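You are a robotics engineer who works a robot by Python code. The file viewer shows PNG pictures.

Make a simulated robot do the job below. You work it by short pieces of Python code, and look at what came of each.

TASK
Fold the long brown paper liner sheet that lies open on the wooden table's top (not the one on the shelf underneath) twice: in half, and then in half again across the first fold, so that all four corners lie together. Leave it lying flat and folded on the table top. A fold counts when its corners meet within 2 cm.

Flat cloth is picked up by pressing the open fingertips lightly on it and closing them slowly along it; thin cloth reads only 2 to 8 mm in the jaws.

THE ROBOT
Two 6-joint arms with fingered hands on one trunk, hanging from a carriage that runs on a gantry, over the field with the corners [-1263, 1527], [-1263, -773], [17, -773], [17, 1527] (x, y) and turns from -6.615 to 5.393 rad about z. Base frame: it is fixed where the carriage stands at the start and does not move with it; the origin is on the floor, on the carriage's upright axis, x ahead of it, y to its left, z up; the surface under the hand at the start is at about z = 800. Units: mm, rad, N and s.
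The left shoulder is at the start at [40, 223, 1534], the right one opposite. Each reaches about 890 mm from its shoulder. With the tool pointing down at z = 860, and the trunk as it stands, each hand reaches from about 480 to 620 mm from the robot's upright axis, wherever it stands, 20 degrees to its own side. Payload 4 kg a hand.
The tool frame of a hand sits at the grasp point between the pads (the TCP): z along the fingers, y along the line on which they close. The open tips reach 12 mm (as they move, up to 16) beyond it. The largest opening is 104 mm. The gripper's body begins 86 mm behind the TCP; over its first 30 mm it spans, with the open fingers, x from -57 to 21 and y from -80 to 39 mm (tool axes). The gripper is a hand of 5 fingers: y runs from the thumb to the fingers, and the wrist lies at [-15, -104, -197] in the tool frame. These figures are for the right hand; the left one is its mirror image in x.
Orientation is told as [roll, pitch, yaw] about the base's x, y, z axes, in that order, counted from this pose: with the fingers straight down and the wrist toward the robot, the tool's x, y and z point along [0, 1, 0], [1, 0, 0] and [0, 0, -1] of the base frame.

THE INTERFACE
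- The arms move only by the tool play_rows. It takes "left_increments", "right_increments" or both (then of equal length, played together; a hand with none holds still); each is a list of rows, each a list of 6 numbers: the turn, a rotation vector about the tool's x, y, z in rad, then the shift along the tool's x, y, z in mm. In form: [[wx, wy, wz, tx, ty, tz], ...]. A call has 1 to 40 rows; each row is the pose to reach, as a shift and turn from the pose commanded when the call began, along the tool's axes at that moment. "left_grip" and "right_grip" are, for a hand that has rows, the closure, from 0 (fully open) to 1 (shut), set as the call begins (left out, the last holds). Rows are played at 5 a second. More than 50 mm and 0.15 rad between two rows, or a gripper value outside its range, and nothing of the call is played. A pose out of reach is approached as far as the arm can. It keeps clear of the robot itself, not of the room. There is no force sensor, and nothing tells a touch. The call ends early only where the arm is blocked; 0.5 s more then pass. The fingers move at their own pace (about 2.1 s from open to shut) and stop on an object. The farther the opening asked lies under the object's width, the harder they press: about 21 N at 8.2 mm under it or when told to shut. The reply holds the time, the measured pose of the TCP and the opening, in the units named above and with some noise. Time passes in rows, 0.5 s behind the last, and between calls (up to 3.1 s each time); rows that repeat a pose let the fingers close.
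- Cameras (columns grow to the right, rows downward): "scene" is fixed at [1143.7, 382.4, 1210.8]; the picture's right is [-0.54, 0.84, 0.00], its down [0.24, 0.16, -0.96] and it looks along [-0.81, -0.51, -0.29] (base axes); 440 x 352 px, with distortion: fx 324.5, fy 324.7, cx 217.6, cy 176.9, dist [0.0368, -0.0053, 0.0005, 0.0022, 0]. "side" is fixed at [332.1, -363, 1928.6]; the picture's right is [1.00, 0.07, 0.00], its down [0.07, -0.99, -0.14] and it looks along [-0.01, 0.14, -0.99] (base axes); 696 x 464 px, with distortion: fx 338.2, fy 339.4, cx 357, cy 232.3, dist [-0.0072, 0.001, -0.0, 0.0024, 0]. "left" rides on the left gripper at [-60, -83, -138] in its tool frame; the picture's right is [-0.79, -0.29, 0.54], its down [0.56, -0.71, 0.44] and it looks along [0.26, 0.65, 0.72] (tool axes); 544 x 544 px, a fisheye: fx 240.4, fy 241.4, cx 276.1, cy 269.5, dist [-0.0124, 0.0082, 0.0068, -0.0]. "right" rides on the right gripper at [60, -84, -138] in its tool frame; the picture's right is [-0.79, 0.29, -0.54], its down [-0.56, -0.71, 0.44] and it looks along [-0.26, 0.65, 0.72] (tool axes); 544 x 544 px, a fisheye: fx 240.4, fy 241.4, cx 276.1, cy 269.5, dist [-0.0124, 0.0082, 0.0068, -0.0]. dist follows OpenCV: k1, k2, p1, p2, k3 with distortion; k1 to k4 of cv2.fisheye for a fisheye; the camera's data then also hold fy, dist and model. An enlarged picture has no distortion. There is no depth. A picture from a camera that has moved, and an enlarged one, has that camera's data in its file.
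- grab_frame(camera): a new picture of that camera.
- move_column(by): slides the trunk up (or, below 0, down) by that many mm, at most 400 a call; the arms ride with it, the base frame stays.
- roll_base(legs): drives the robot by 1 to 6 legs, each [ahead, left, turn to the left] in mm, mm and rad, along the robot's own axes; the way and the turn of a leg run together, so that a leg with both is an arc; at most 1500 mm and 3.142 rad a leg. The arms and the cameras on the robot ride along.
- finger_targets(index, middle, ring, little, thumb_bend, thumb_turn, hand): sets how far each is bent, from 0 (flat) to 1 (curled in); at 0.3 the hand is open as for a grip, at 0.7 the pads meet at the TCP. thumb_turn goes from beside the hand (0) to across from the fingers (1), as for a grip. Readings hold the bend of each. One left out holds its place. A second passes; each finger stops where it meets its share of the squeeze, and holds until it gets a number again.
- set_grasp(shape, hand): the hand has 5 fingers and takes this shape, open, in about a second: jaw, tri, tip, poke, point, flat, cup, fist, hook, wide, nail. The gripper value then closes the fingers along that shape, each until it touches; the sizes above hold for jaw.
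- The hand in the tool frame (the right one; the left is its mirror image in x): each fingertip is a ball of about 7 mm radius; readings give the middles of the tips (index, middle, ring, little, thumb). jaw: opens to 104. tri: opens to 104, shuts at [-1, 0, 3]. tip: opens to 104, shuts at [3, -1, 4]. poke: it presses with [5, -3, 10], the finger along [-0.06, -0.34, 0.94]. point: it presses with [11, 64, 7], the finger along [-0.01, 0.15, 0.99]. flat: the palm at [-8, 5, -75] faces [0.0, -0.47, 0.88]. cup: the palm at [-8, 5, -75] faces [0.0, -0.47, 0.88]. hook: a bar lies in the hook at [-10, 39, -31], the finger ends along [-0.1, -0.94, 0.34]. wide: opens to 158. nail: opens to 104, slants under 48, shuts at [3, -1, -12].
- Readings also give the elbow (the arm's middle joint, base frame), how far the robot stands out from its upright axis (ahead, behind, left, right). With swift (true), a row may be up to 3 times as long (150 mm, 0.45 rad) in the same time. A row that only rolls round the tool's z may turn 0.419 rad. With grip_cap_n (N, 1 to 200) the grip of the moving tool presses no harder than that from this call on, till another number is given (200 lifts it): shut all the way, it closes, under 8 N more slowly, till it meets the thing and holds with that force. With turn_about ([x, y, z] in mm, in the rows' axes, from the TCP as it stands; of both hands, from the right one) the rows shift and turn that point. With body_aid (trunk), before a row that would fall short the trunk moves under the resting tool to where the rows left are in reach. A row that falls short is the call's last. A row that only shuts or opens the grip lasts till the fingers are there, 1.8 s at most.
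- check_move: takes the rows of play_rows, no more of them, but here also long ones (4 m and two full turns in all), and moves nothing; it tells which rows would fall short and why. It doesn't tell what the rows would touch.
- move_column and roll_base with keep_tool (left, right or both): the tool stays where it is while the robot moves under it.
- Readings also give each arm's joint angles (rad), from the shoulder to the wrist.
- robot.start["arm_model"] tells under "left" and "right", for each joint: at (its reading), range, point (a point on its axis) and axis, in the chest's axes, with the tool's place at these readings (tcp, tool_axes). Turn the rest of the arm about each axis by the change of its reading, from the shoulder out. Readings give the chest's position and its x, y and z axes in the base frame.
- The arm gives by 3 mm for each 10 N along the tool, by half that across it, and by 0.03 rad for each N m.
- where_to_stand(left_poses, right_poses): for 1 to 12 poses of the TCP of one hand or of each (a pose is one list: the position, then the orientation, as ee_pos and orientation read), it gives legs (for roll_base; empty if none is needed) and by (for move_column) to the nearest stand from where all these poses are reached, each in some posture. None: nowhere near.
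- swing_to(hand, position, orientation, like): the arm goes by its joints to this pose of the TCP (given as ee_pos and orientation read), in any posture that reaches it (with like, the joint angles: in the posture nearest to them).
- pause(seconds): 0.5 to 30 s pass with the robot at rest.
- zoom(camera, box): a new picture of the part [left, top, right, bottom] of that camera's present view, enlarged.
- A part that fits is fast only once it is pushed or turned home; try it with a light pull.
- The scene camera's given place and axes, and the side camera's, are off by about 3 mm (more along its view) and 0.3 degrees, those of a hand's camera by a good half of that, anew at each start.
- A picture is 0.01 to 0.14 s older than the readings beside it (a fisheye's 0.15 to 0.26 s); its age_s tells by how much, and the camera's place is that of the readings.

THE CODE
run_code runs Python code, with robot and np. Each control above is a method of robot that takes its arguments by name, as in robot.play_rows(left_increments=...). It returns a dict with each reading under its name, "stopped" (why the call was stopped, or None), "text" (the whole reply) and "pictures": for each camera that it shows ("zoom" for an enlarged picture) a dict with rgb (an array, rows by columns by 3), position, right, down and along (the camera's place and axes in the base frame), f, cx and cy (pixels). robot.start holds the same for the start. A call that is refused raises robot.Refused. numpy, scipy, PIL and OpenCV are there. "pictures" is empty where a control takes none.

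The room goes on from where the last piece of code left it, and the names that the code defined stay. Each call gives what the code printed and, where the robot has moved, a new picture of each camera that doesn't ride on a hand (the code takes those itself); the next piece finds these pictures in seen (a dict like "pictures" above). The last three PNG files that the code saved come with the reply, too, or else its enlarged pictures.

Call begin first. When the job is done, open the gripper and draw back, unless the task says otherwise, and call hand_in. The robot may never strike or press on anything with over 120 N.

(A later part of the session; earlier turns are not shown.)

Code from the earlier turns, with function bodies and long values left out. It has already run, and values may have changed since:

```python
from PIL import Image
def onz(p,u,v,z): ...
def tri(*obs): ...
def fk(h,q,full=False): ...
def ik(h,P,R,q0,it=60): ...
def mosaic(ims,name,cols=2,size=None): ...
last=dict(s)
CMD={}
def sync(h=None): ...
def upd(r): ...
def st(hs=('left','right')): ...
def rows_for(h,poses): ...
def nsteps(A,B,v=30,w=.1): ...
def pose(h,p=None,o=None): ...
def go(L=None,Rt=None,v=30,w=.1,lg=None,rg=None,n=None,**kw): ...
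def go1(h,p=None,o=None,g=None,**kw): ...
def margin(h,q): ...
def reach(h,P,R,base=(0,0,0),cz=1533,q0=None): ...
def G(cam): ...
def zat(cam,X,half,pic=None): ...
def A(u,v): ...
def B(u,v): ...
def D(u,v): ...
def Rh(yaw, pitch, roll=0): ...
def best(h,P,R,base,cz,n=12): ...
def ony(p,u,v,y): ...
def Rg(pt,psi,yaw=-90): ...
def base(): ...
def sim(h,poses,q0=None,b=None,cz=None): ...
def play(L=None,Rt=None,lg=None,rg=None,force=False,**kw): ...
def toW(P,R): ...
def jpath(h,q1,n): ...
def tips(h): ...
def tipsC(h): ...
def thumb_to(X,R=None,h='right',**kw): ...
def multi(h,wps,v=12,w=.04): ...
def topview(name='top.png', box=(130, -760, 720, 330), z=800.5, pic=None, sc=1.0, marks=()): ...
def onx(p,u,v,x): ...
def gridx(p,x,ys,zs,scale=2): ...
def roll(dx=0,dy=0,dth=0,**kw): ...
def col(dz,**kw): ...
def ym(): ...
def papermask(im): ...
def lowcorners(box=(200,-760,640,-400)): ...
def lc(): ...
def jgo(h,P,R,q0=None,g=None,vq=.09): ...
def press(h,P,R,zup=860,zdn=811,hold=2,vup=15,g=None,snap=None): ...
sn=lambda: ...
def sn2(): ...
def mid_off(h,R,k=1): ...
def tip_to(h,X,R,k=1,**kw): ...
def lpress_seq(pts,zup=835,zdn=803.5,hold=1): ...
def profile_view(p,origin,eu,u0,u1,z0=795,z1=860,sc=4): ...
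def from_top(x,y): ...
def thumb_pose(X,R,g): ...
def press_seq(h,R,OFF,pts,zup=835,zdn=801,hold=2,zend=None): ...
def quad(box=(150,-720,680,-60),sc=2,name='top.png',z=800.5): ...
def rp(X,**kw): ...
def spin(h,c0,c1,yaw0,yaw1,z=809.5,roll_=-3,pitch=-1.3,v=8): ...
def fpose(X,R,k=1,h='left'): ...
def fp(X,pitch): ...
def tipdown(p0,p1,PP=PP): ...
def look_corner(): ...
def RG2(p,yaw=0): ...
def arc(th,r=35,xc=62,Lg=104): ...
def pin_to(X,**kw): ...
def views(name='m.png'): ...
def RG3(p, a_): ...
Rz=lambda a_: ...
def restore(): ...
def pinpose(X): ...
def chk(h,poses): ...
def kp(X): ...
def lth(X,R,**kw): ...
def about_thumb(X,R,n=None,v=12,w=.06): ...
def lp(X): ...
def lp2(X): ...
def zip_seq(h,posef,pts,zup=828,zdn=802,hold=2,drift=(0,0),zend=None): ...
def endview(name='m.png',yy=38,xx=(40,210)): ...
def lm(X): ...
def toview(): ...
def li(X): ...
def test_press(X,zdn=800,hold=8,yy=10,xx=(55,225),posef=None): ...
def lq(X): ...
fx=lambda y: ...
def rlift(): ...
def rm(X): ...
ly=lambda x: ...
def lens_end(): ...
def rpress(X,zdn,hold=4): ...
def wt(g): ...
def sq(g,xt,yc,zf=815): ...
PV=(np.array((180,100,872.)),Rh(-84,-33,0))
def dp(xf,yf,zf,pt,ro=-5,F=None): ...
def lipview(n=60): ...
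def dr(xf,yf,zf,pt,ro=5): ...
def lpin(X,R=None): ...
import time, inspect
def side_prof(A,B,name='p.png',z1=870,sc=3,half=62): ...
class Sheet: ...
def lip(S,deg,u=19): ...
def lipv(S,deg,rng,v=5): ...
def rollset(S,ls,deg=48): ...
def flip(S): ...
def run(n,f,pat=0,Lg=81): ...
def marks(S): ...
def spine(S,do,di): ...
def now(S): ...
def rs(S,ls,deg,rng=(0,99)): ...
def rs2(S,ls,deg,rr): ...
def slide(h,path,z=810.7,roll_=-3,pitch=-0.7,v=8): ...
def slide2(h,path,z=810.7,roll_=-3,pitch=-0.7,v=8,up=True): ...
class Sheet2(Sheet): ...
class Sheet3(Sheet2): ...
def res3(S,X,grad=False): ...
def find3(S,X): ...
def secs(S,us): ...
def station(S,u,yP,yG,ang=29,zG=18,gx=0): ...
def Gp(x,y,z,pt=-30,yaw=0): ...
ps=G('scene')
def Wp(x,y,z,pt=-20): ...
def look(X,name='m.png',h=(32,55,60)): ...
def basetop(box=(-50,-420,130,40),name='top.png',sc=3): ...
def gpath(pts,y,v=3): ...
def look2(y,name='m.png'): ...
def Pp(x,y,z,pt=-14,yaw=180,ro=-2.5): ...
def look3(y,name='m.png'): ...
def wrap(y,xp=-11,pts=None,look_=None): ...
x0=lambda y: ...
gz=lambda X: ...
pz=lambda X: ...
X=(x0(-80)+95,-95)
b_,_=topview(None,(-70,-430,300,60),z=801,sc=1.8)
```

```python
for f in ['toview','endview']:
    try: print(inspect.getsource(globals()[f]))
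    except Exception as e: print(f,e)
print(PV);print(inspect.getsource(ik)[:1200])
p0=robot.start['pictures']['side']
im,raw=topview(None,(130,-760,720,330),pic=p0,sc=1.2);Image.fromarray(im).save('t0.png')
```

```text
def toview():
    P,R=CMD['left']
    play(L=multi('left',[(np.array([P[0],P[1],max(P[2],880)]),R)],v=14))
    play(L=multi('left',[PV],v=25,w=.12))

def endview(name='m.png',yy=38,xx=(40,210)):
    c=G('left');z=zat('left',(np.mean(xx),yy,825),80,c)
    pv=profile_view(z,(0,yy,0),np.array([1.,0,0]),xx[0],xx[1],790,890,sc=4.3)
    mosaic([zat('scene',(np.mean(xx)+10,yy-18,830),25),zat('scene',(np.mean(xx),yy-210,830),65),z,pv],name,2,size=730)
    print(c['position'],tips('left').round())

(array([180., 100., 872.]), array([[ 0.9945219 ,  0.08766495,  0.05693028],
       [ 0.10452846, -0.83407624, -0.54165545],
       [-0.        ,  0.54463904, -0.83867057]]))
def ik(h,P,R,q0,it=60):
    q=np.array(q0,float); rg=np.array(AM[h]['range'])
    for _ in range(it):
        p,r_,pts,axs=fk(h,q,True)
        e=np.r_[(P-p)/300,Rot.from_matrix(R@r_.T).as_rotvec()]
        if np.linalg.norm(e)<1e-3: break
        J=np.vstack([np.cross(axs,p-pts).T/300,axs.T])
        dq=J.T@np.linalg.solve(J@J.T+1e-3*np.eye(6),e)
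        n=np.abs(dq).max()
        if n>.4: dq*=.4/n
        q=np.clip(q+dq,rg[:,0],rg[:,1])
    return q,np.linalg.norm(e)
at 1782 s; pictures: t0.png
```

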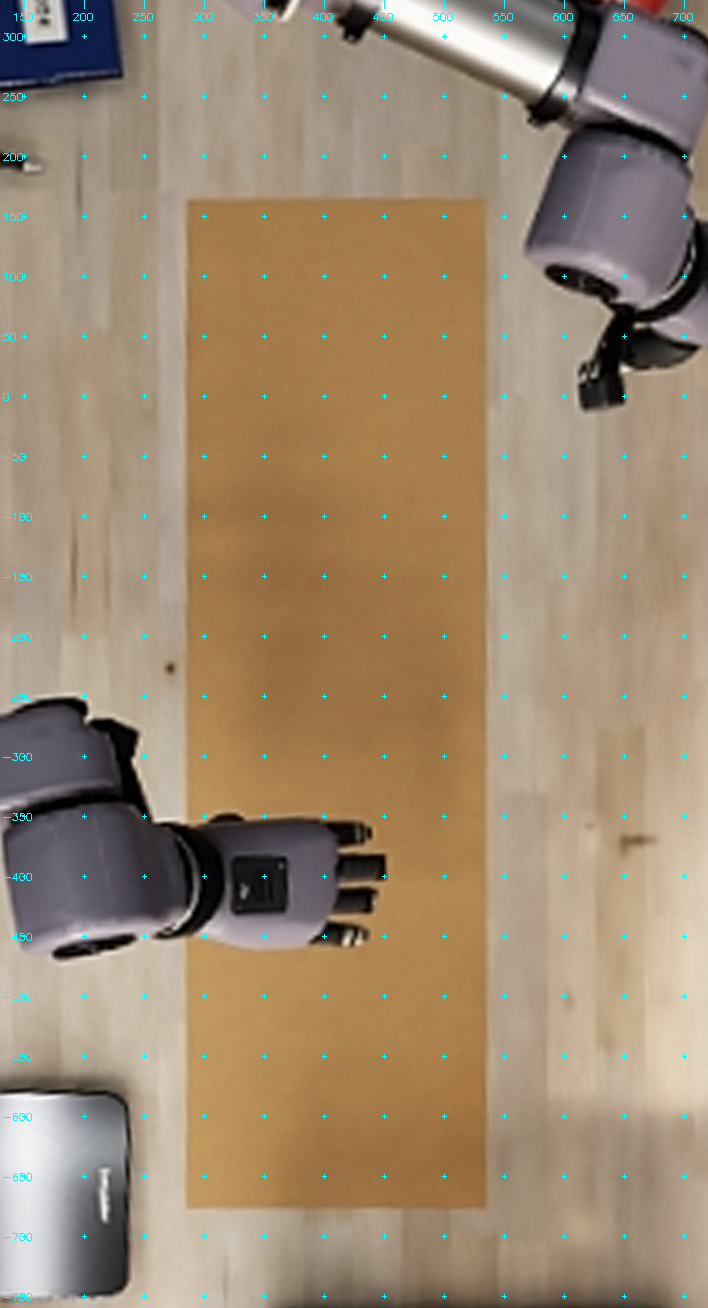

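```python
col(90)
go1('right',(330,-50,1030),Rh(175,5,0),v=25,w=.08);go1('left',(-220,-40,1000),Rh(0,-10,0),v=25,w=.08)
b,_=base();roll(0,150,0);roll(0,0,-base()[0][2]);b,_=base();roll(-230-b[0],-200-b[1],0);print(base())
upd(robot.set_grasp(shape='jaw',hand='left'));upd(robot.set_grasp(shape='jaw',hand='right'));sync();st()
print(chk('left',[PV])[:300])
```

```text
((-233.8, -208.6, 0.016), 1471.6)
left [163.6  26.4 999.4] [ 0.002 -0.176 -1.558] w 99.4 err [0. 0. 0.] q [0.082, 0.342, 0.0, 1.817, 1.19, -1.724, -1.285]
right [ 162.4 -523.2 1029.6] [0.001 0.084 1.499] w 102.6 err [0. 0. 0.] q [0.037, 0.565, 0.0, 1.946, 1.147, -1.714, -1.136]
left hand would fall short: row 1 (row 1: the arm is stretched; short by 6.0 mm and 0.017 rad; the last pose is in reach with the trunk moved by -100.0 mm; with body_aid the robot looks for a place from which the rows are in reach)
left fingertips at the last pose, as now bent (base frame): [[173.0,
at 1796 s; pictures: scene, side
```

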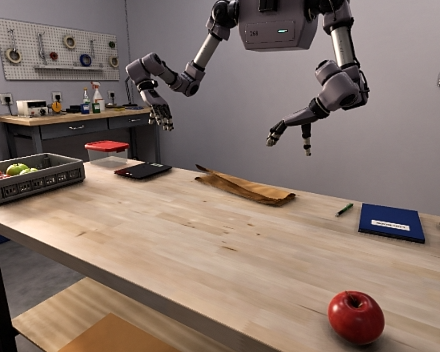

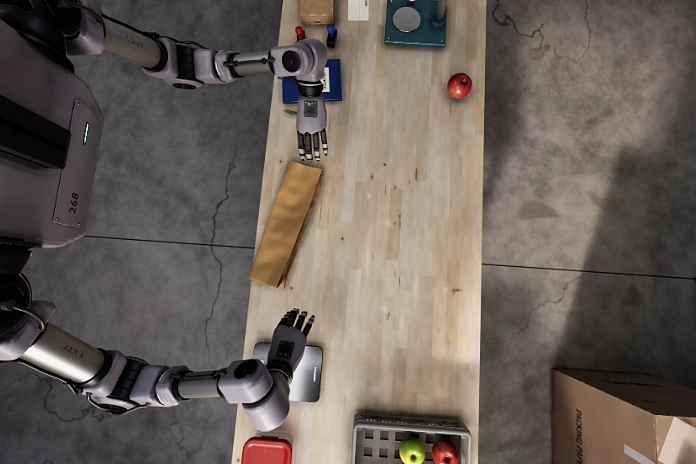

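```python
col(-50);go1('left',g=.875)
play(L=multi('left',[(PV[0]+[10,-5,0],PV[1])],v=20,w=.1));robot.pause(seconds=.5)
def endv(A,B,name='m.png'):
    A=np.array([*A,0.]);B=np.array([*B,0.]);Ln=np.linalg.norm(B-A);eu=(B-A)/Ln
    c=G('left');z=zat('left',(A+B)/2+[0,0,815],70,c)
    pv=profile_view(z,A,eu,-20,Ln+20,790,850,sc=8)
    Image.fromarray(pv).save(name);Image.fromarray(z['rgb']).resize((1000,1000),Image.LANCZOS).save('q_'+name);print(c['position']);return z
zl=endv((66,25),(190,0))
zt=zat('side',(125,5,810),28);Image.fromarray(zt['rgb']).resize((1200,800),Image.LANCZOS).save('zt.png')
```

```text
[114.9 234.6 941.8]
at 1804 s; pictures: scene, side, m.png, q_m.png, zt.png
```

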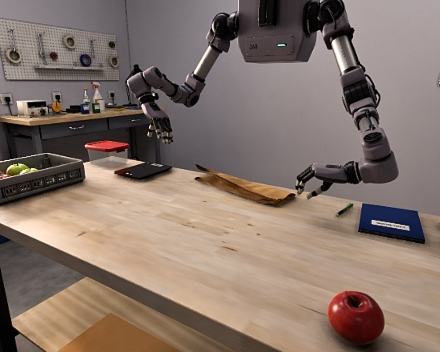

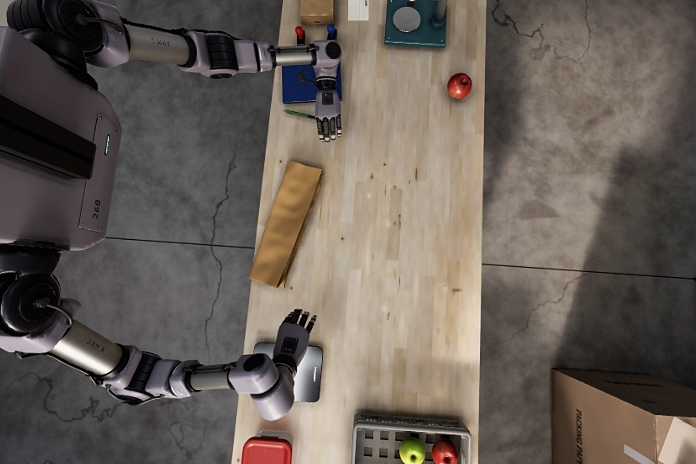

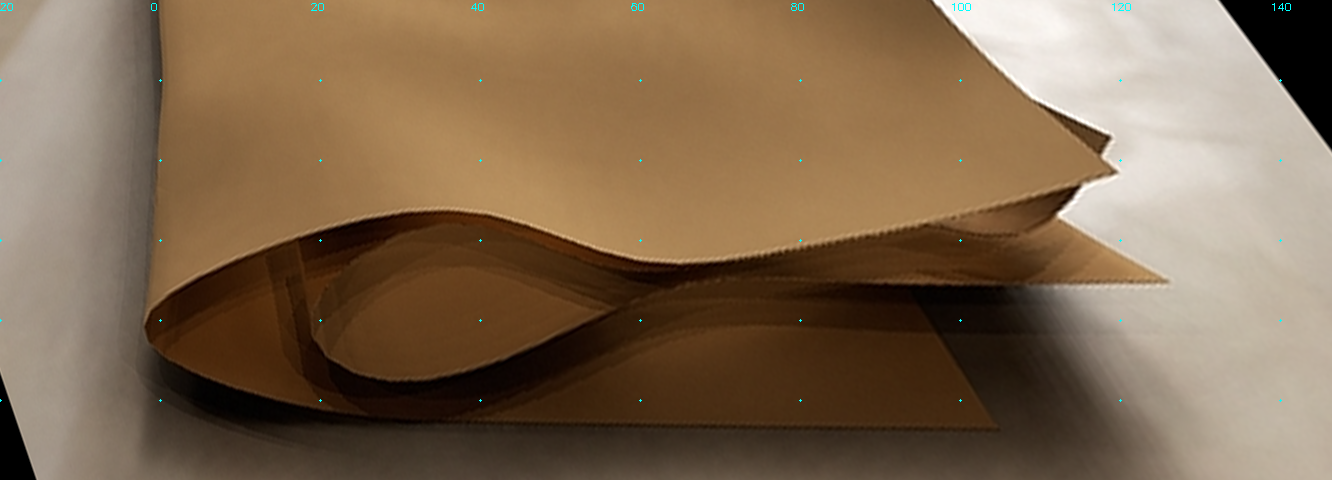

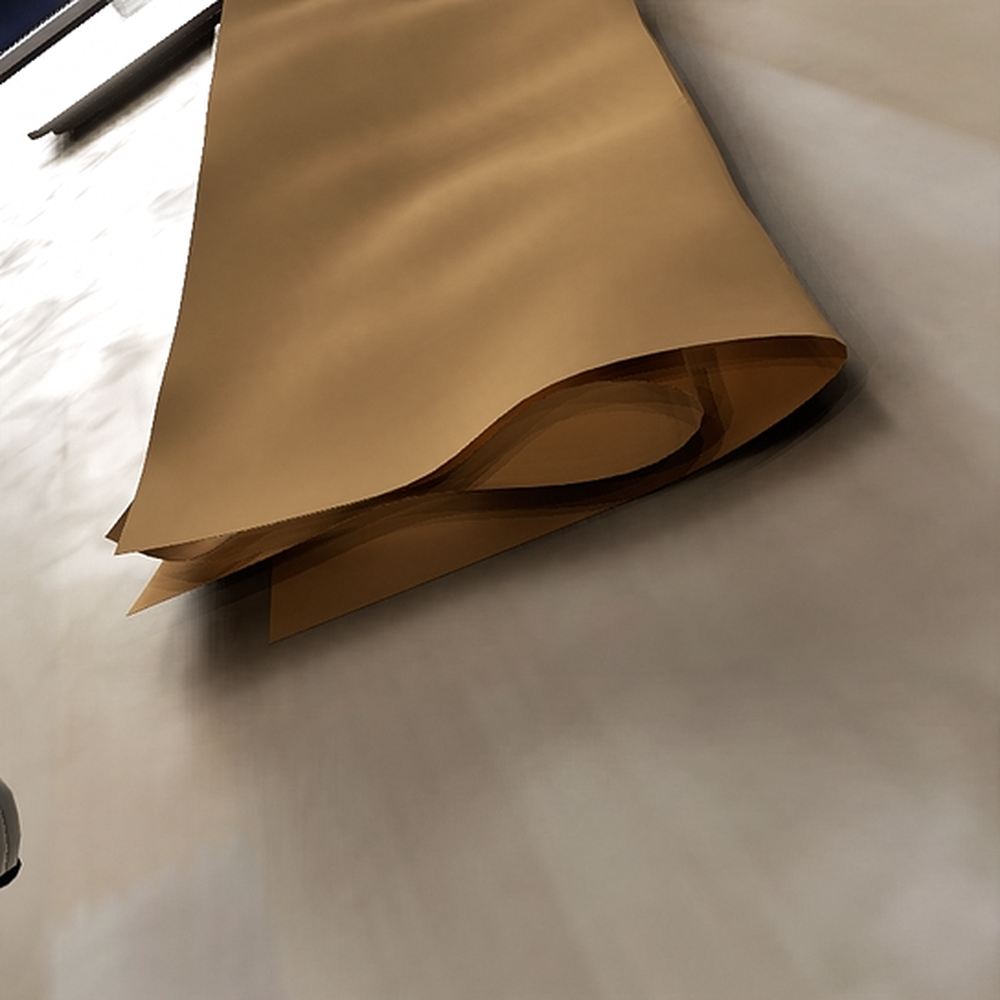

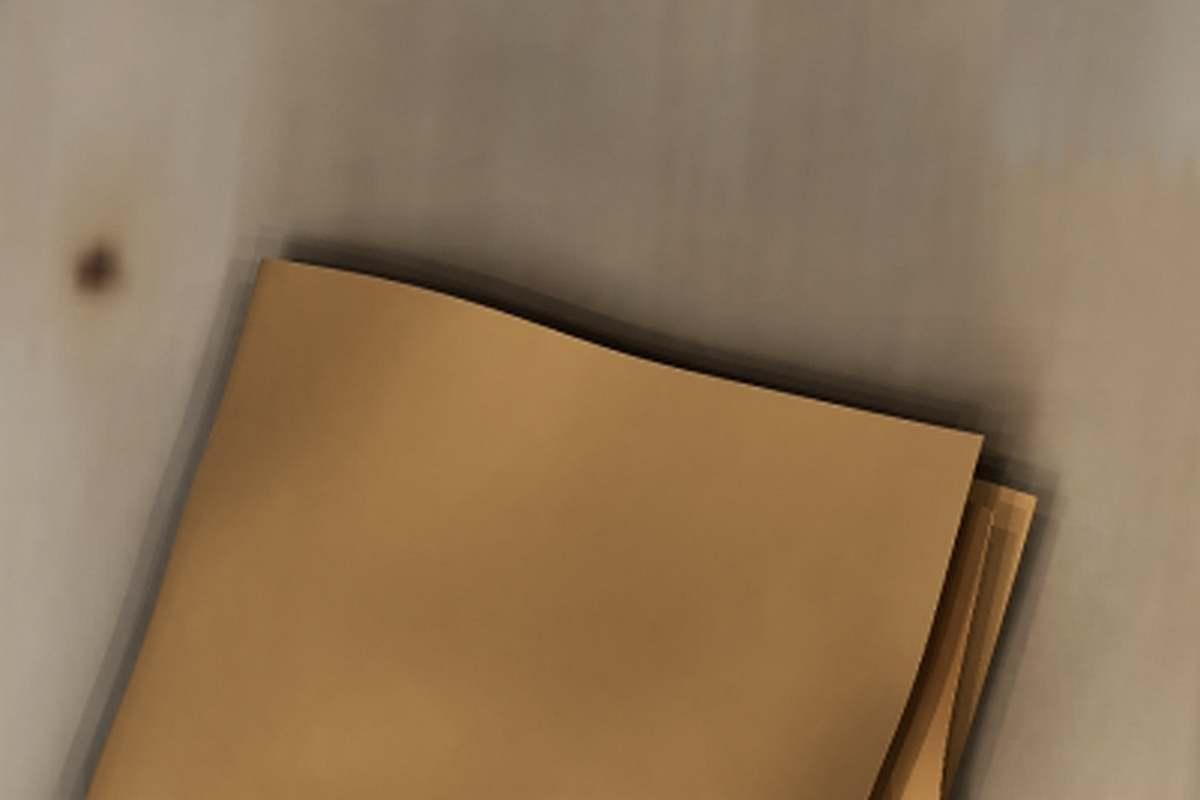

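```python
def sc_(p,u,v,W): k=p['rgb'].shape[1]/W;return (p,(u+.5)*k-.5,(v+.5)*k-.5)
C=[onz(*sc_(zl,271,642,1000),801)]
for a,b in[((128,615),(1037,496)),((105,538),(995,511)),((116,553),(984,436))]:
    X_,e=tri(sc_(zl,*a,1000),sc_(zt,*b,1200));C.append(X_);print(np.round(e,1))
X_,e=tri(sc_(zl,847,350,1000),sc_(zt,262,260,1200));print('tip',X_.round(1),np.round(e,1))
C=np.array(C);print(C.round(1));print(np.linalg.norm(C[:,None]-C[None],axis=2).round(0))
```

```text
[1.9 1.9]
[1.6 1.6]
[2. 2.]
tip [ 65.4  26.  808.5] [1.1 1.1]
[[166.5  11.4 801. ]
 [193.2  -6.2 810.9]
 [188.7 -13.6 825.3]
 [185.8  -2.  826.6]]
[[ 0. 34. 41. 35.]
 [34.  0. 17. 18.]
 [41. 17.  0. 12.]
 [35. 18. 12.  0.]]
at 1804 s; pictures: none, as the robot has not moved
```

```python
c=G('left');z1=zat('left',(88,21,812),30,c);Image.fromarray(z1['rgb']).resize((1300,1300),Image.LANCZOS).save('z1.png');print(z1['rgb'].shape)
b_,_=topview(None,(-70,-430,230,60),z=801,sc=2.4);Image.fromarray(b_).save('t1.png')
```

```text
(544, 544, 3)
at 1807 s; pictures: z1.png, t1.png
```

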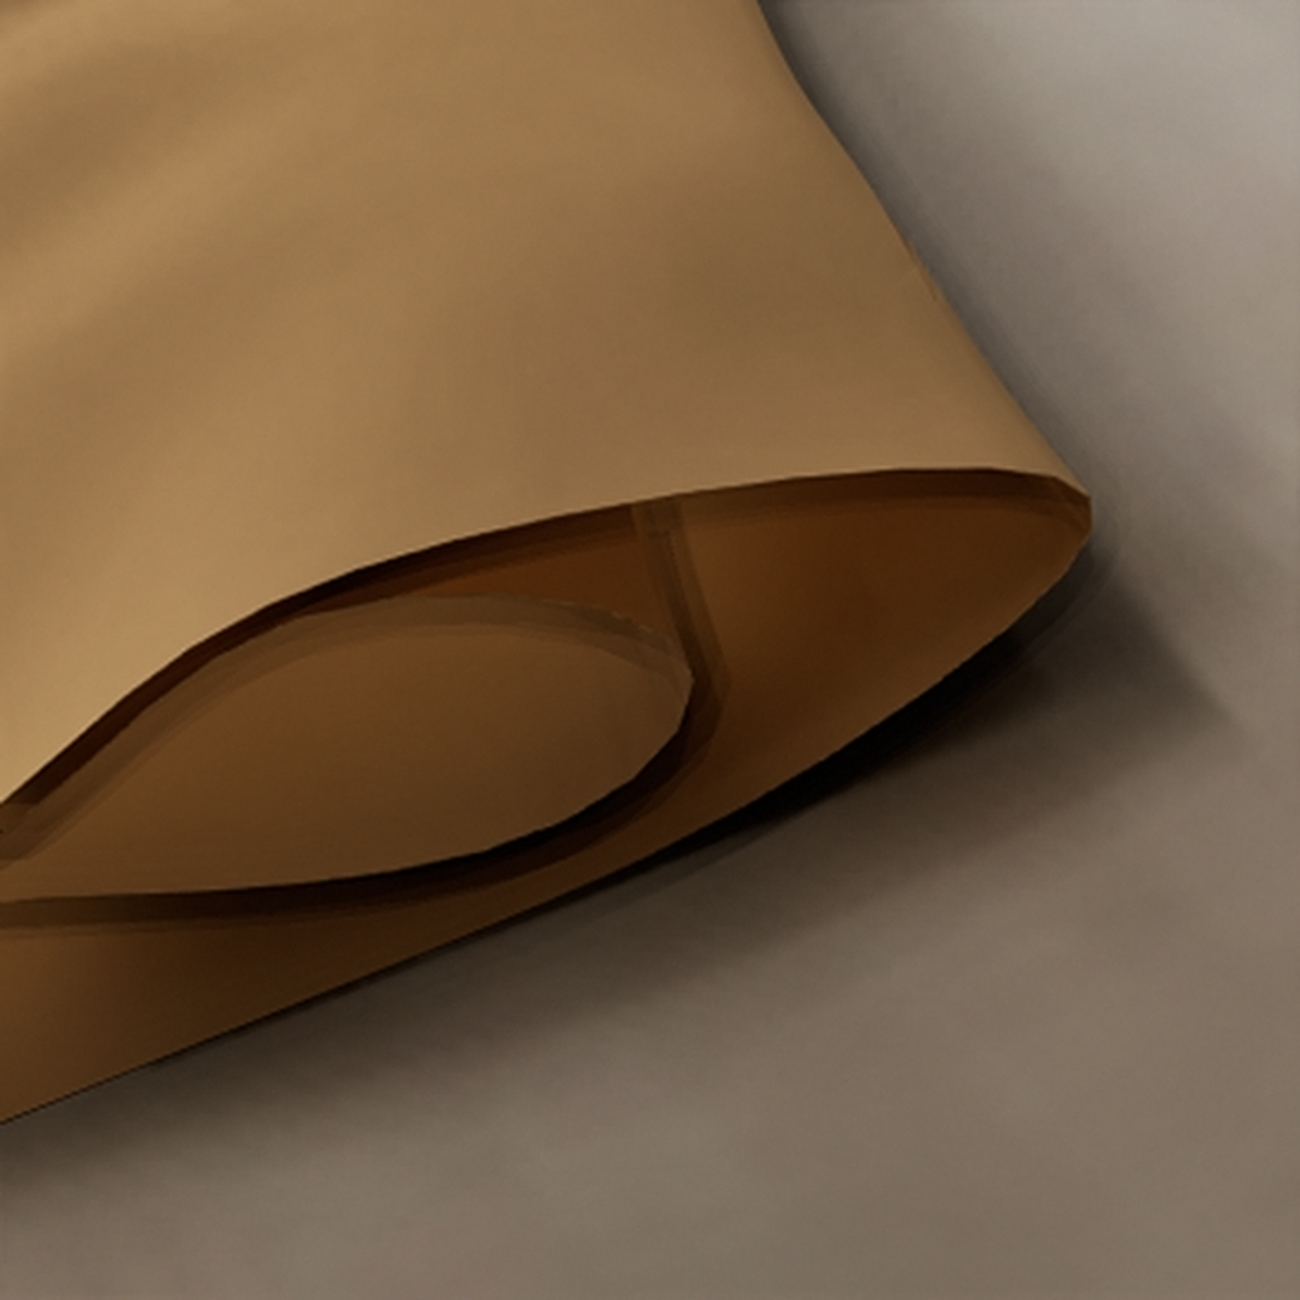

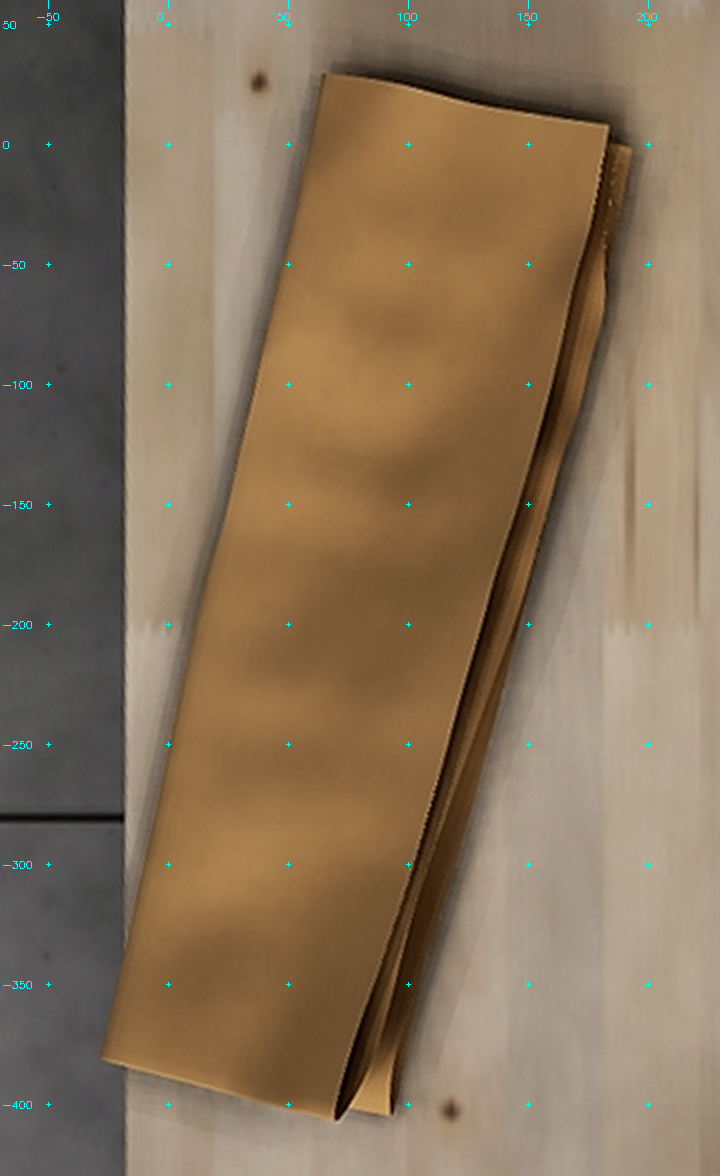

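```python
FL=[(-27,808,-58),(-22,835,-50),(0,875,-35),(40,915,-15),(75,928,5),(115,915,30),(150,880,45),(175,852,50)]
def flpath(yc,n=4):
    out=[]
    for A,B in zip(FL[:-1],FL[1:]):
        for t in np.arange(n)/n:
            c=np.array(A)+(np.array(B)-A)*t;out.append((np.array([c[0],yc,c[1]]),Rh(0,c[2],0)))
    out.append((np.array([FL[-1][0],yc,FL[-1][1]]),Rh(0,FL[-1][2],0)));return out
res=[];pp=flpath(-190,3)[::-1];t0=time.time()
for th in (0,20,40,-20):
  for cz in (1250,1330,1410):
    for d in (330,400,470):
      for l in (200,260):
        c_,s_=np.cos(np.radians(th)),np.sin(np.radians(th));b=(-c_*d+s_*l,-190-s_*d-c_*l,np.radians(th))
        if b[1]<-773: continue
        q=None;Q=[];ok=True
        for P,R in pp:
            q,e=reach('left',P,R,b,cz,q)
            if e>3e-3: ok=False;break
            Q.append(q)
        if ok:
            Q=np.array(Q);res.append((abs(np.diff(Q,axis=0)).max().round(2),th,cz,d,l,np.round(b,2).tolist(),Q[:,1].min().round(2),Q[:,3].min().round(2),Q[:,3].max().round(2),Q[:,5].min().round(2),Q[:,5].max().round(2)))
for r_ in sorted(res)[:14]: print(r_)
print(len(res),time.time()-t0)
```

```text
(np.float64(0.3), 0, 1410, 330, 260, [-330.0, -450.0, 0.0], np.float64(-0.05), np.float64(0.43), np.float64(2.12), np.float64(-1.74), np.float64(1.0))
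(np.float64(0.43), 40, 1330, 400, 200, [-177.86, -600.32, 0.7], np.float64(-0.4), np.float64(0.33), np.float64(2.21), np.float64(-1.85), np.float64(-0.53))
(np.float64(0.46), 40, 1330, 400, 260, [-139.29, -646.29, 0.7], np.float64(-0.29), np.float64(0.58), np.float64(2.19), np.float64(-1.91), np.float64(-0.46))
(np.float64(0.59), 40, 1410, 330, 260, [-85.67, -601.29, 0.7], np.float64(-0.31), np.float64(0.78), np.float64(2.15), np.float64(-1.75), np.float64(-0.5))
(np.float64(0.84), 40, 1330, 330, 260, [-85.67, -601.29, 0.7], np.float64(-0.36), np.float64(1.09), np.float64(2.36), np.float64(-1.98), np.float64(-0.25))
(np.float64(0.89), -20, 1410, 330, 260, [-399.02, -321.45, -0.35], np.float64(-0.2), np.float64(0.57), np.float64(2.05), np.float64(-1.75), np.float64(-0.31))
(np.float64(1.14), -20, 1330, 330, 260, [-399.02, -321.45, -0.35], np.float64(-0.33), np.float64(1.01), np.float64(2.28), np.float64(-1.99), np.float64(-0.31))
7 5.266738653182983
at 1807 s; pictures: none, as the robot has not moved
```

```python
go1('left',(170,20,980),Rh(-90,-8,0),v=25,w=.1)
b,_=base();roll(-310-b[0],-420-b[1],0);print(base());st()
go1('left',(79,-190,900),Rh(-102.5,-.7,-3),g=0,v=25,w=.1);upd(robot.pause(seconds=1))
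slide('left',[(79,-190,-102.5),(50,-190,-90),(15,-190,-90)],z=811.5,v=6)
go1('left',(-80,-130,960),Rh(-45,-5,0),v=30,w=.12)
b_,_=topview(None,(-110,-430,190,60),z=801,sc=2.2);Image.fromarray(b_).save('t1.png')
mosaic([zat('scene',(20,-190,820),58,ps)],'m.png',1,1200)
```

```text
((-303.1, -426.5, 0.017), 1421.7)
left [ 101.6 -197.   978.3] [-0.003 -0.141 -1.568] w 12.6 err [0. 0. 0.] q [0.129, 0.314, 0.0, 1.874, 1.152, -1.805, -1.21]
right [  90.3 -740.2  980. ] [-0.002  0.085  1.498] w 97.7 err [0. 0. 0.] q [0.037, 0.565, 0.0, 1.946, 1.145, -1.714, -1.136]
[810.3 809.2 810.2 828.5 809.2]
[810.5 809.1 810.2 828.5 811.6]
at 1829 s; pictures: scene, side, t1.png, m.png
```

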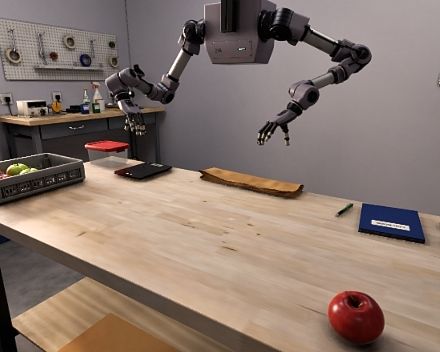

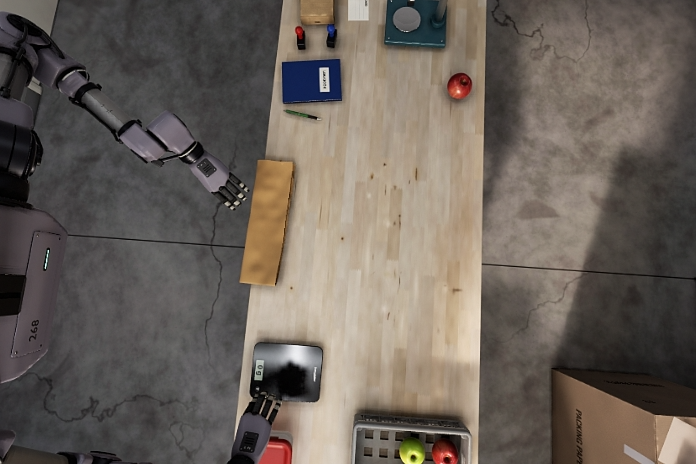

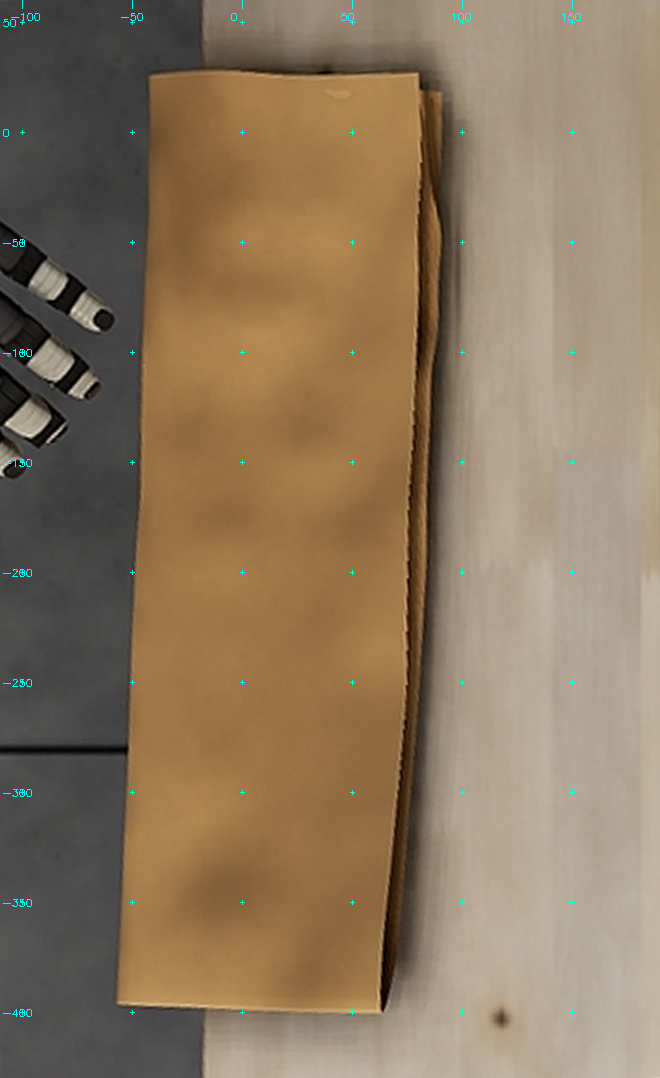

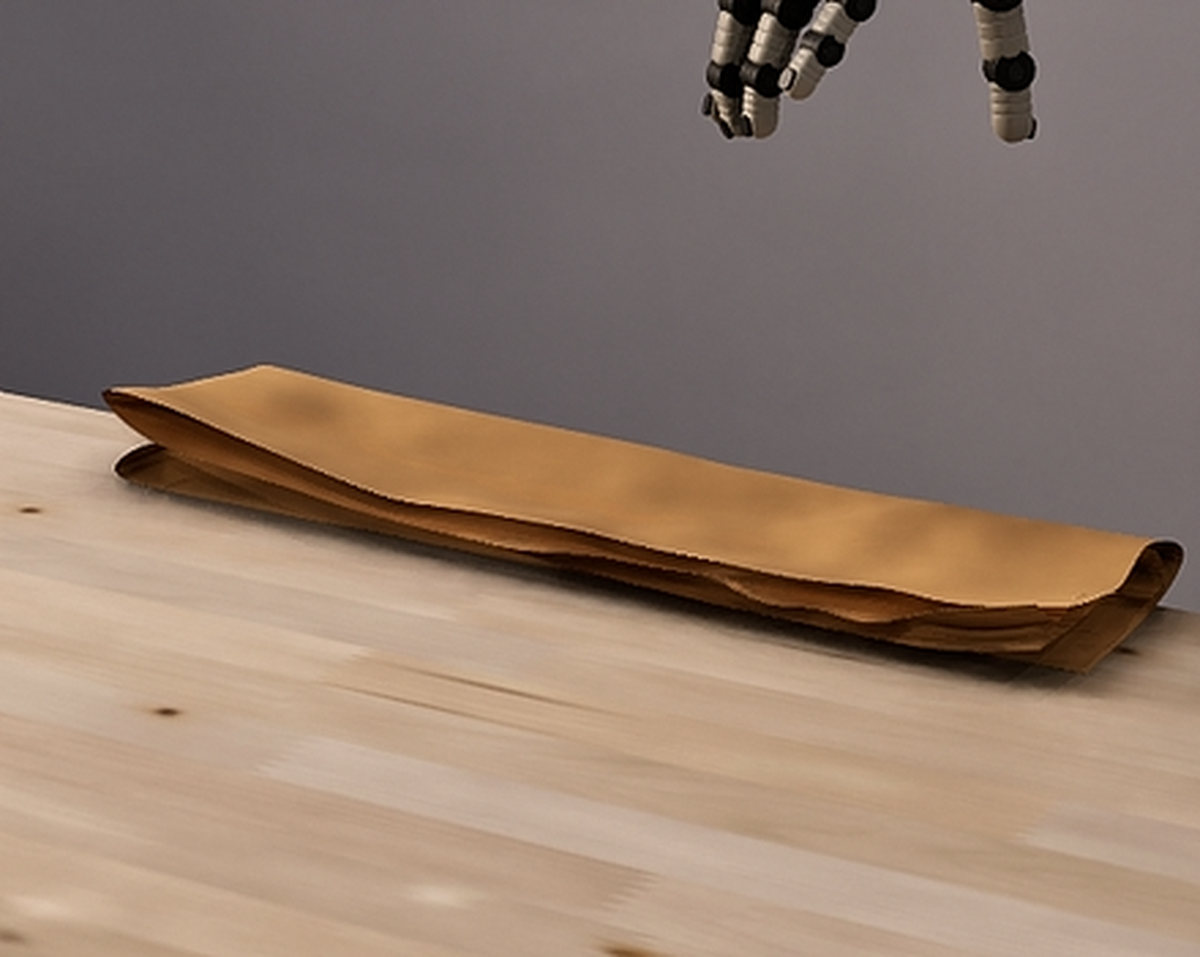

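```python
b,cz=base();print(b,cz)
for bb,cc in [(b,cz),((-330,-450,0),1410),((-330,-398,0),1410),((-350,-430,0),1390)]:
    q=None;Q=[];E=[]
    for P,R in ([(np.array([-100,-190,808.]),Rh(0,-58,0))]+flpath(-190,2))[::-1]:
        q,e=reach('left',P,R,bb,cc,q);Q.append(q);E.append(e)
    print(bb,cc,np.round(max(E),4));print(np.array(Q)[::-1][[0,1,2,3,4,5,7,9,11,13,15]][:,[0,1,3,4,5,6]].round(2))
```

```text
(-309.8, -427.3, 0.016) 1421.7
(-309.8, -427.3, 0.016) 1421.7 0.5169
[[-0.87  0.07  2.05  1.64  0.04 -1.58]
 [-0.71  0.07  1.97  1.64  0.03 -1.58]
 [-0.71  0.07  1.98  1.64  0.03 -1.58]
 [-0.72  0.08  2.    1.64  0.03 -1.57]
 [-0.72  0.09  2.    1.64  0.03 -1.56]
 [-0.7  -0.05  1.98  0.84 -0.04 -0.89]
 [-0.52 -0.17  2.11 -0.02 -0.68 -0.16]
 [-0.2  -0.17  2.05 -0.12 -1.28 -0.1 ]
 [ 0.18 -0.11  1.64 -0.11 -1.7  -0.02]
 [ 0.46 -0.08  1.1  -0.07 -1.7   0.02]
 [ 0.69 -0.07  0.59 -0.04 -1.51  0.04]]
(-330, -450, 0) 1410 0.0008
[[-0.58 -0.02  1.12 -0.01  1.12 -0.01]
 [-0.46 -0.02  1.11 -0.01  1.   -0.01]
 [-0.53 -0.02  1.29 -0.02  0.82 -0.01]
 [-0.59 -0.03  1.45 -0.02  0.66 -0.  ]
 [-0.64 -0.03  1.66 -0.04  0.36  0.01]
 [-0.65 -0.03  1.82 -0.14  0.08  0.1 ]
 [-0.48 -0.05  2.11 -0.01 -0.73 -0.04]
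 [-0.16 -0.05  2.05 -0.04 -1.33 -0.02]
 [ 0.23 -0.03  1.62 -0.03 -1.73 -0.  ]
 [ 0.52 -0.02  1.05 -0.02 -1.7   0.01]
 [ 0.8  -0.02  0.43 -0.01 -1.46  0.01]]
(-330, -398, 0) 1410 0.4858
[[-0.85 -0.01  2.05  1.47 -0.02 -1.49]
 [-0.68 -0.01  1.98  1.47 -0.02 -1.49]
 [-0.69 -0.01  1.99  1.47 -0.02 -1.49]
 [-0.7  -0.02  2.    1.47 -0.01 -1.49]
 [-0.69 -0.02  2.    1.47 -0.01 -1.49]
 [-0.67 -0.17  2.    0.67 -0.1  -0.83]
 [-0.47 -0.29  2.11 -0.08 -0.73 -0.22]
 [-0.15 -0.27  2.02 -0.21 -1.31 -0.12]
 [ 0.23 -0.17  1.6  -0.17 -1.71 -0.01]
 [ 0.51 -0.12  1.05 -0.1  -1.7   0.06]
 [ 0.78 -0.1   0.47 -0.05 -1.47  0.09]]
(-350, -430, 0) 1390 5.287
[[ 2.97 -0.4   0.03  2.68  0.5   3.  ]
 [ 2.97 -0.4   0.03  2.64  1.16  3.  ]
 [ 2.97 -0.39  0.03  2.23  1.83  3.  ]
 [ 2.97 -0.4   0.03  1.33  1.91  3.  ]
 [ 2.97 -0.4   0.03  0.78  1.18  3.  ]
 [ 2.97 -0.4   0.03  1.31  0.31  3.  ]
 [ 2.97 -0.39  0.03  2.65  1.17  3.  ]
 [ 2.97 -0.4   0.03  1.46  1.9   3.  ]
 [ 2.97 -0.4   0.03  0.45  2.    3.  ]
 [ 2.97 -0.4   0.03  1.56  0.78  3.  ]
 [ 0.96 -0.05  0.18 -0.02 -1.36  0.05]]
at 1829 s; pictures: none, as the robot has not moved
```

```python
p_,R_=fk('left',np.array([-.5,0,0,1.5,0,0.2,0]))[:2];print(p_,R_.round(3))
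lat=p_[1];b,cz=base()
go1('left',(-130,-150,960),Rh(0,-5,0),v=25,w=.1)
roll(-5,-190-lat-b[1]-3,-b[2]);b,cz=base();print(b,cz)
hd=np.degrees(b[2])
def inpl(x,z,pt):
    b,cz=base();hd=b[2];d=(x-b[0]+lat*np.sin(hd))/np.cos(hd)
    return (np.array([x,b[1]+d*np.sin(hd)+lat*np.cos(hd),z]),Rh(np.degrees(hd),pt,0))
print(inpl(-27,808,-58)[0])
jgo('left',*inpl(-120,900,-30),q0=[-.6,0,0,1.8,0,.2,0],g=.4);st()
```

```text
[ 337.68295691  270.50120992 -621.72878347] [[-0.     0.85   0.526]
 [ 1.     0.     0.   ]
 [ 0.     0.526 -0.85 ]]
(-313.8, -458.9, 0.001) 1421.7
[ -27.         -188.11185473  808.        ]
min z 900.0
left [-119.7 -190.4  898.6] [ 0.001 -0.522 -0.004] w 62.8 err [ 0.3 -2.2 -1.4] q [-1.016, 0.0, 0.0, 1.993, -0.012, 0.19, 0.01]
right [  80.  -783.6  981.1] [-0.003  0.084  1.482] w 97.7 err [0.  0.2 0. ] q [0.037, 0.565, 0.0, 1.946, 1.145, -1.714, -1.136]
at 1837 s; pictures: scene, side
```

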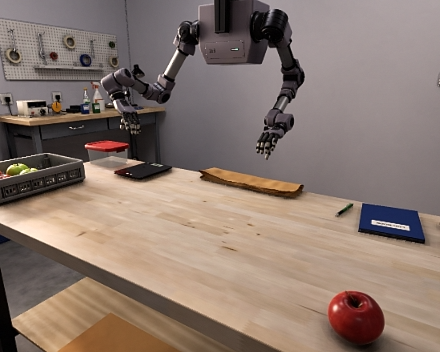

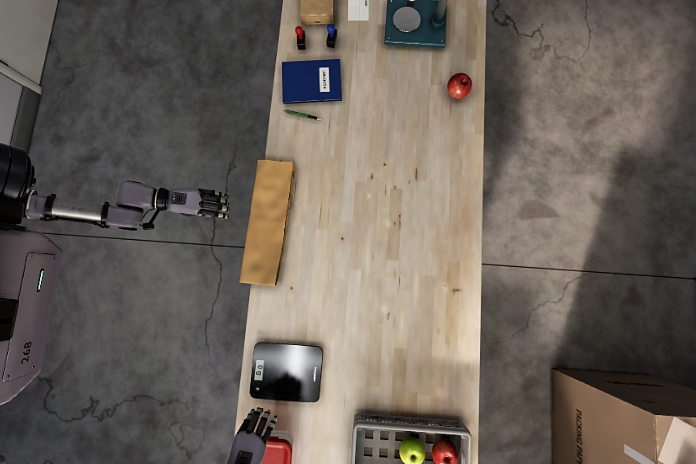

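```python
play(L=multi('left',[inpl(-110,850,-45),inpl(-90,806,-58),inpl(-60,806,-58)],v=12,w=.05));play(L=multi('left',[inpl(-29,806,-58)],v=5))
st();print(tips('left').round(1))
FL=[(-29,806,-58),(-24,835,-50),(0,875,-35),(40,915,-15),(75,928,5),(115,915,30),(150,880,45),(172,852,50)]
pp=multi('left',[inpl(*f) for f in FL[1:]],v=14,w=.07);print(len(pp))
print(robot.check_move(left_increments=rows_for('left',pp[:40]))['text'][:500])
mosaic([zat('scene',(-20,-190,815),30,ps),zat('side',(-20,-190,815),50),G('left')],'m.png',3,560)
```

```text
left [ -28.8 -189.2  806.3] [ 0.004 -1.011 -0.004] w 62.8 err [ 0.2 -0.9  0.3] q [-0.445, 0.0, 0.0, 1.011, -0.002, 1.091, -0.002]
right [  79.9 -783.6  981. ] [-0.003  0.084  1.482] w 97.7 err [-0.1  0.2 -0.1] q [0.037, 0.565, 0.0, 1.946, 1.145, -1.714, -1.136]
[[  -4.6 -197.3  836.1]
 [  -4.8 -179.7  837.4]
 [  -8.2 -160.2  838.7]
 [ -18.5 -138.   846.1]
 [ -47.3 -188.9  771.7]]
31
every row is in reach
left fingertips at the last pose, as now bent (base frame): [[193.0, -199.0, 820.0], [194.0, -180.0, 819.0], [196.0, -161.0, 822.0], [206.0, -139.0, 829.0], [144.0, -190.0, 879.0]]
at 1844 s; pictures: scene, side, m.png
```

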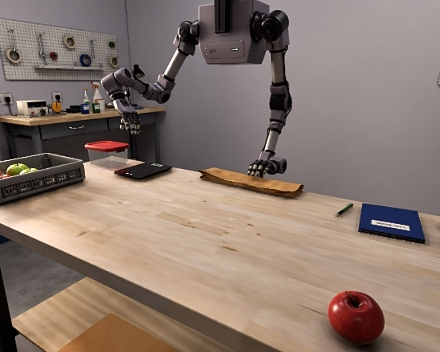

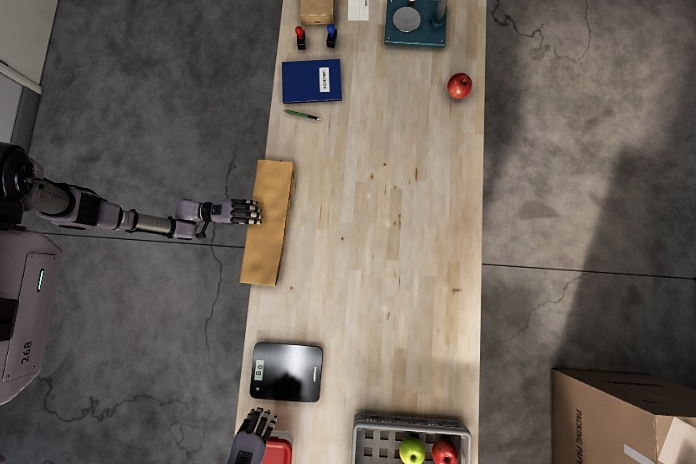

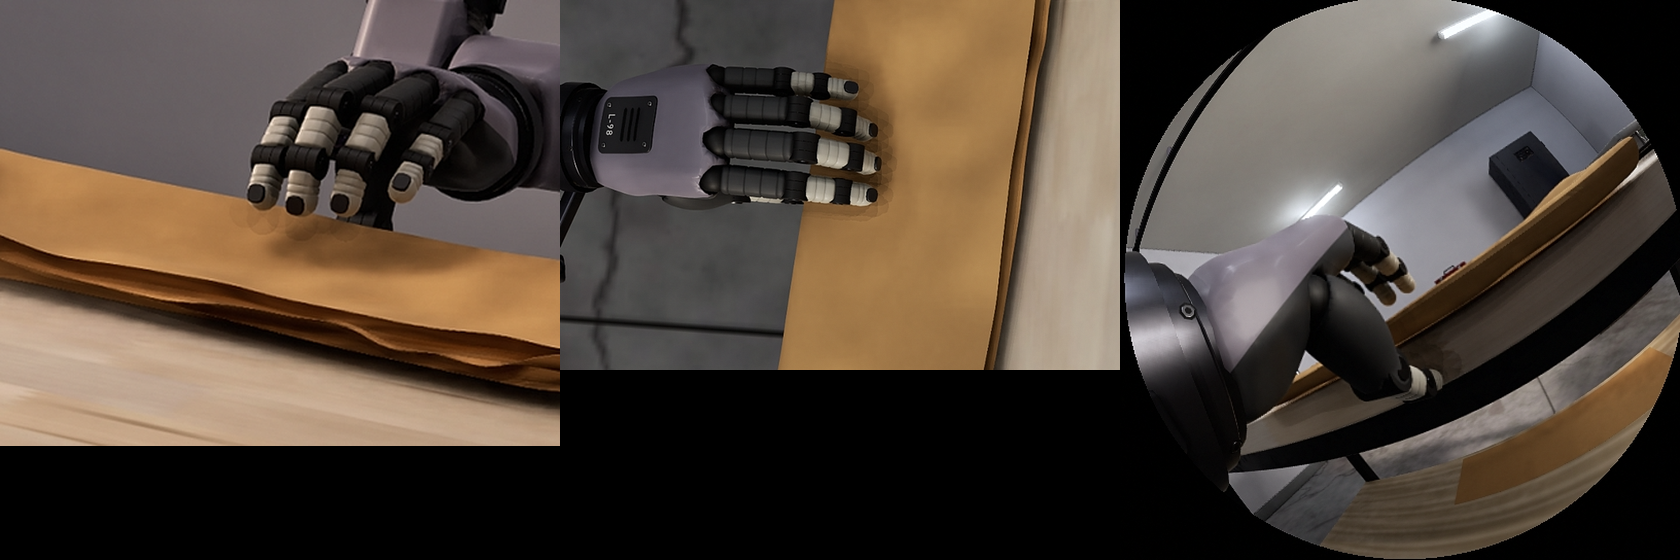

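```python
play(L=multi('left',[inpl(-27,809,-58)],v=2)+[inpl(-27,809,-58)]*6,lg=.78)
play(L=[inpl(-27,809,-58)]*14,lg=1.,grip_cap_n=4)
print(last['left_gripper_width'])
play(L=multi('left',[inpl(*f) for f in FL[1:3]],v=8,w=.05));st()
mosaic([zat('scene',(20,-190,840),62,ps),zat('side',(20,-190,840),100)],'m.png',2,800)
```

```text
0.1
left [  -1.1 -188.2  874.3] [ 0.    -0.613  0.   ] w 0.1 err [-1.1  0.1 -0.7] q [-0.681, 0.002, 0.0, 1.801, -0.009, 0.138, 0.01]
right [  79.9 -783.6  981.1] [-0.003  0.084  1.482] w 97.7 err [-0.1  0.2  0. ] q [0.037, 0.565, 0.0, 1.946, 1.145, -1.714, -1.136]
at 1855 s; pictures: scene, side, m.png
```

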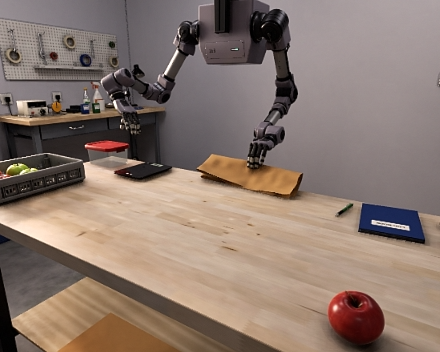

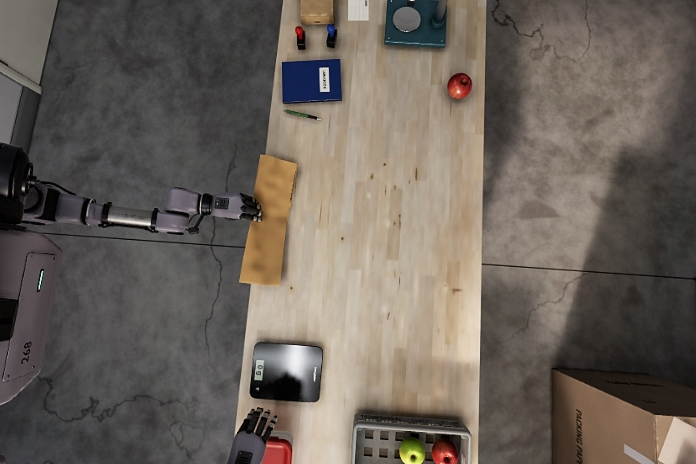

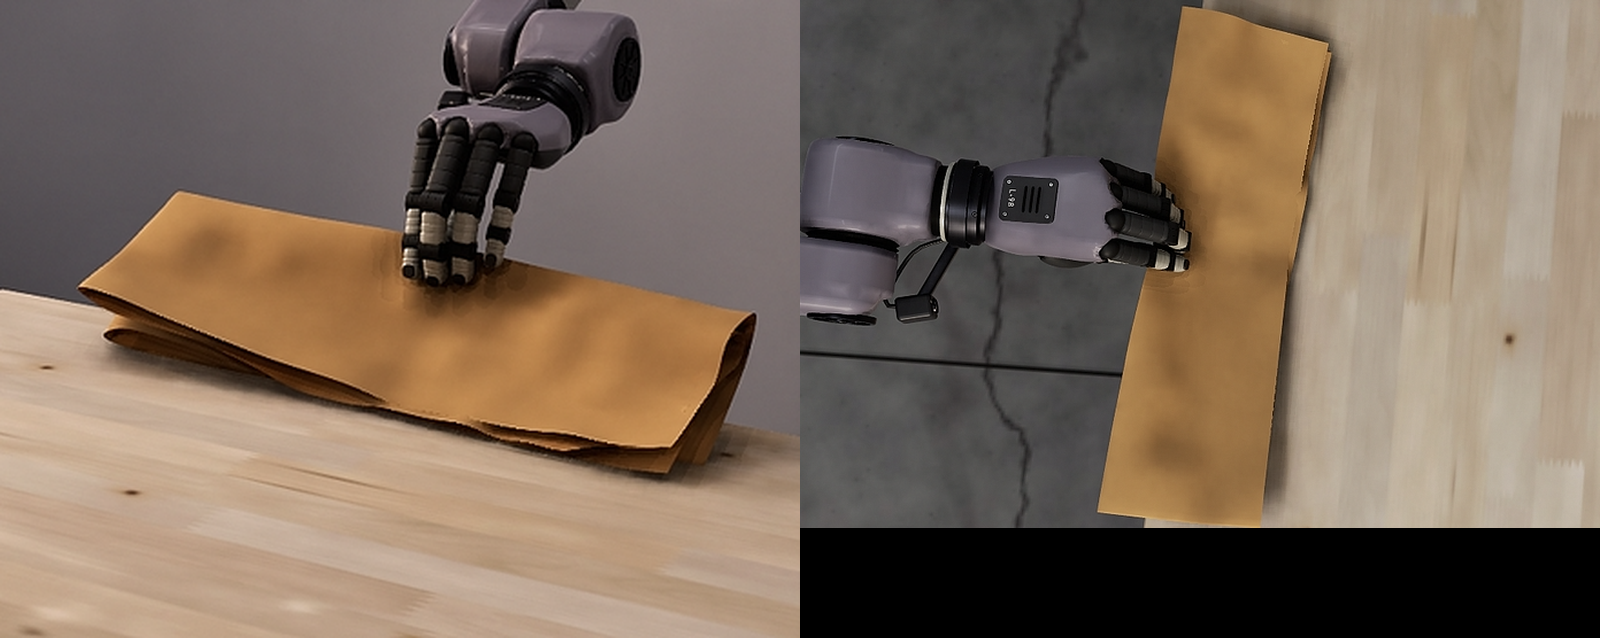

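```python
play(L=multi('left',[inpl(30,915,-18),inpl(65,935,5),inpl(110,930,30),inpl(135,905,42)],v=9,w=.05));st()
mosaic([zat('scene',(100,-190,860),66,ps),zat('side',(100,-190,860),105),G('left')],'m.png',2,760)
```

```text
left [ 134.3 -187.8  904.2] [0.001 0.727 0.005] w 0.1 err [-0.7  0.3 -0.8] q [0.36, 0.0, 0.0, 1.342, -0.002, -1.785, 0.003]
right [  79.9 -783.5  981. ] [-0.003  0.084  1.482] w 97.7 err [-0.1  0.3 -0.1] q [0.037, 0.565, 0.0, 1.946, 1.145, -1.714, -1.136]
at 1863 s; pictures: scene, side, m.png
```

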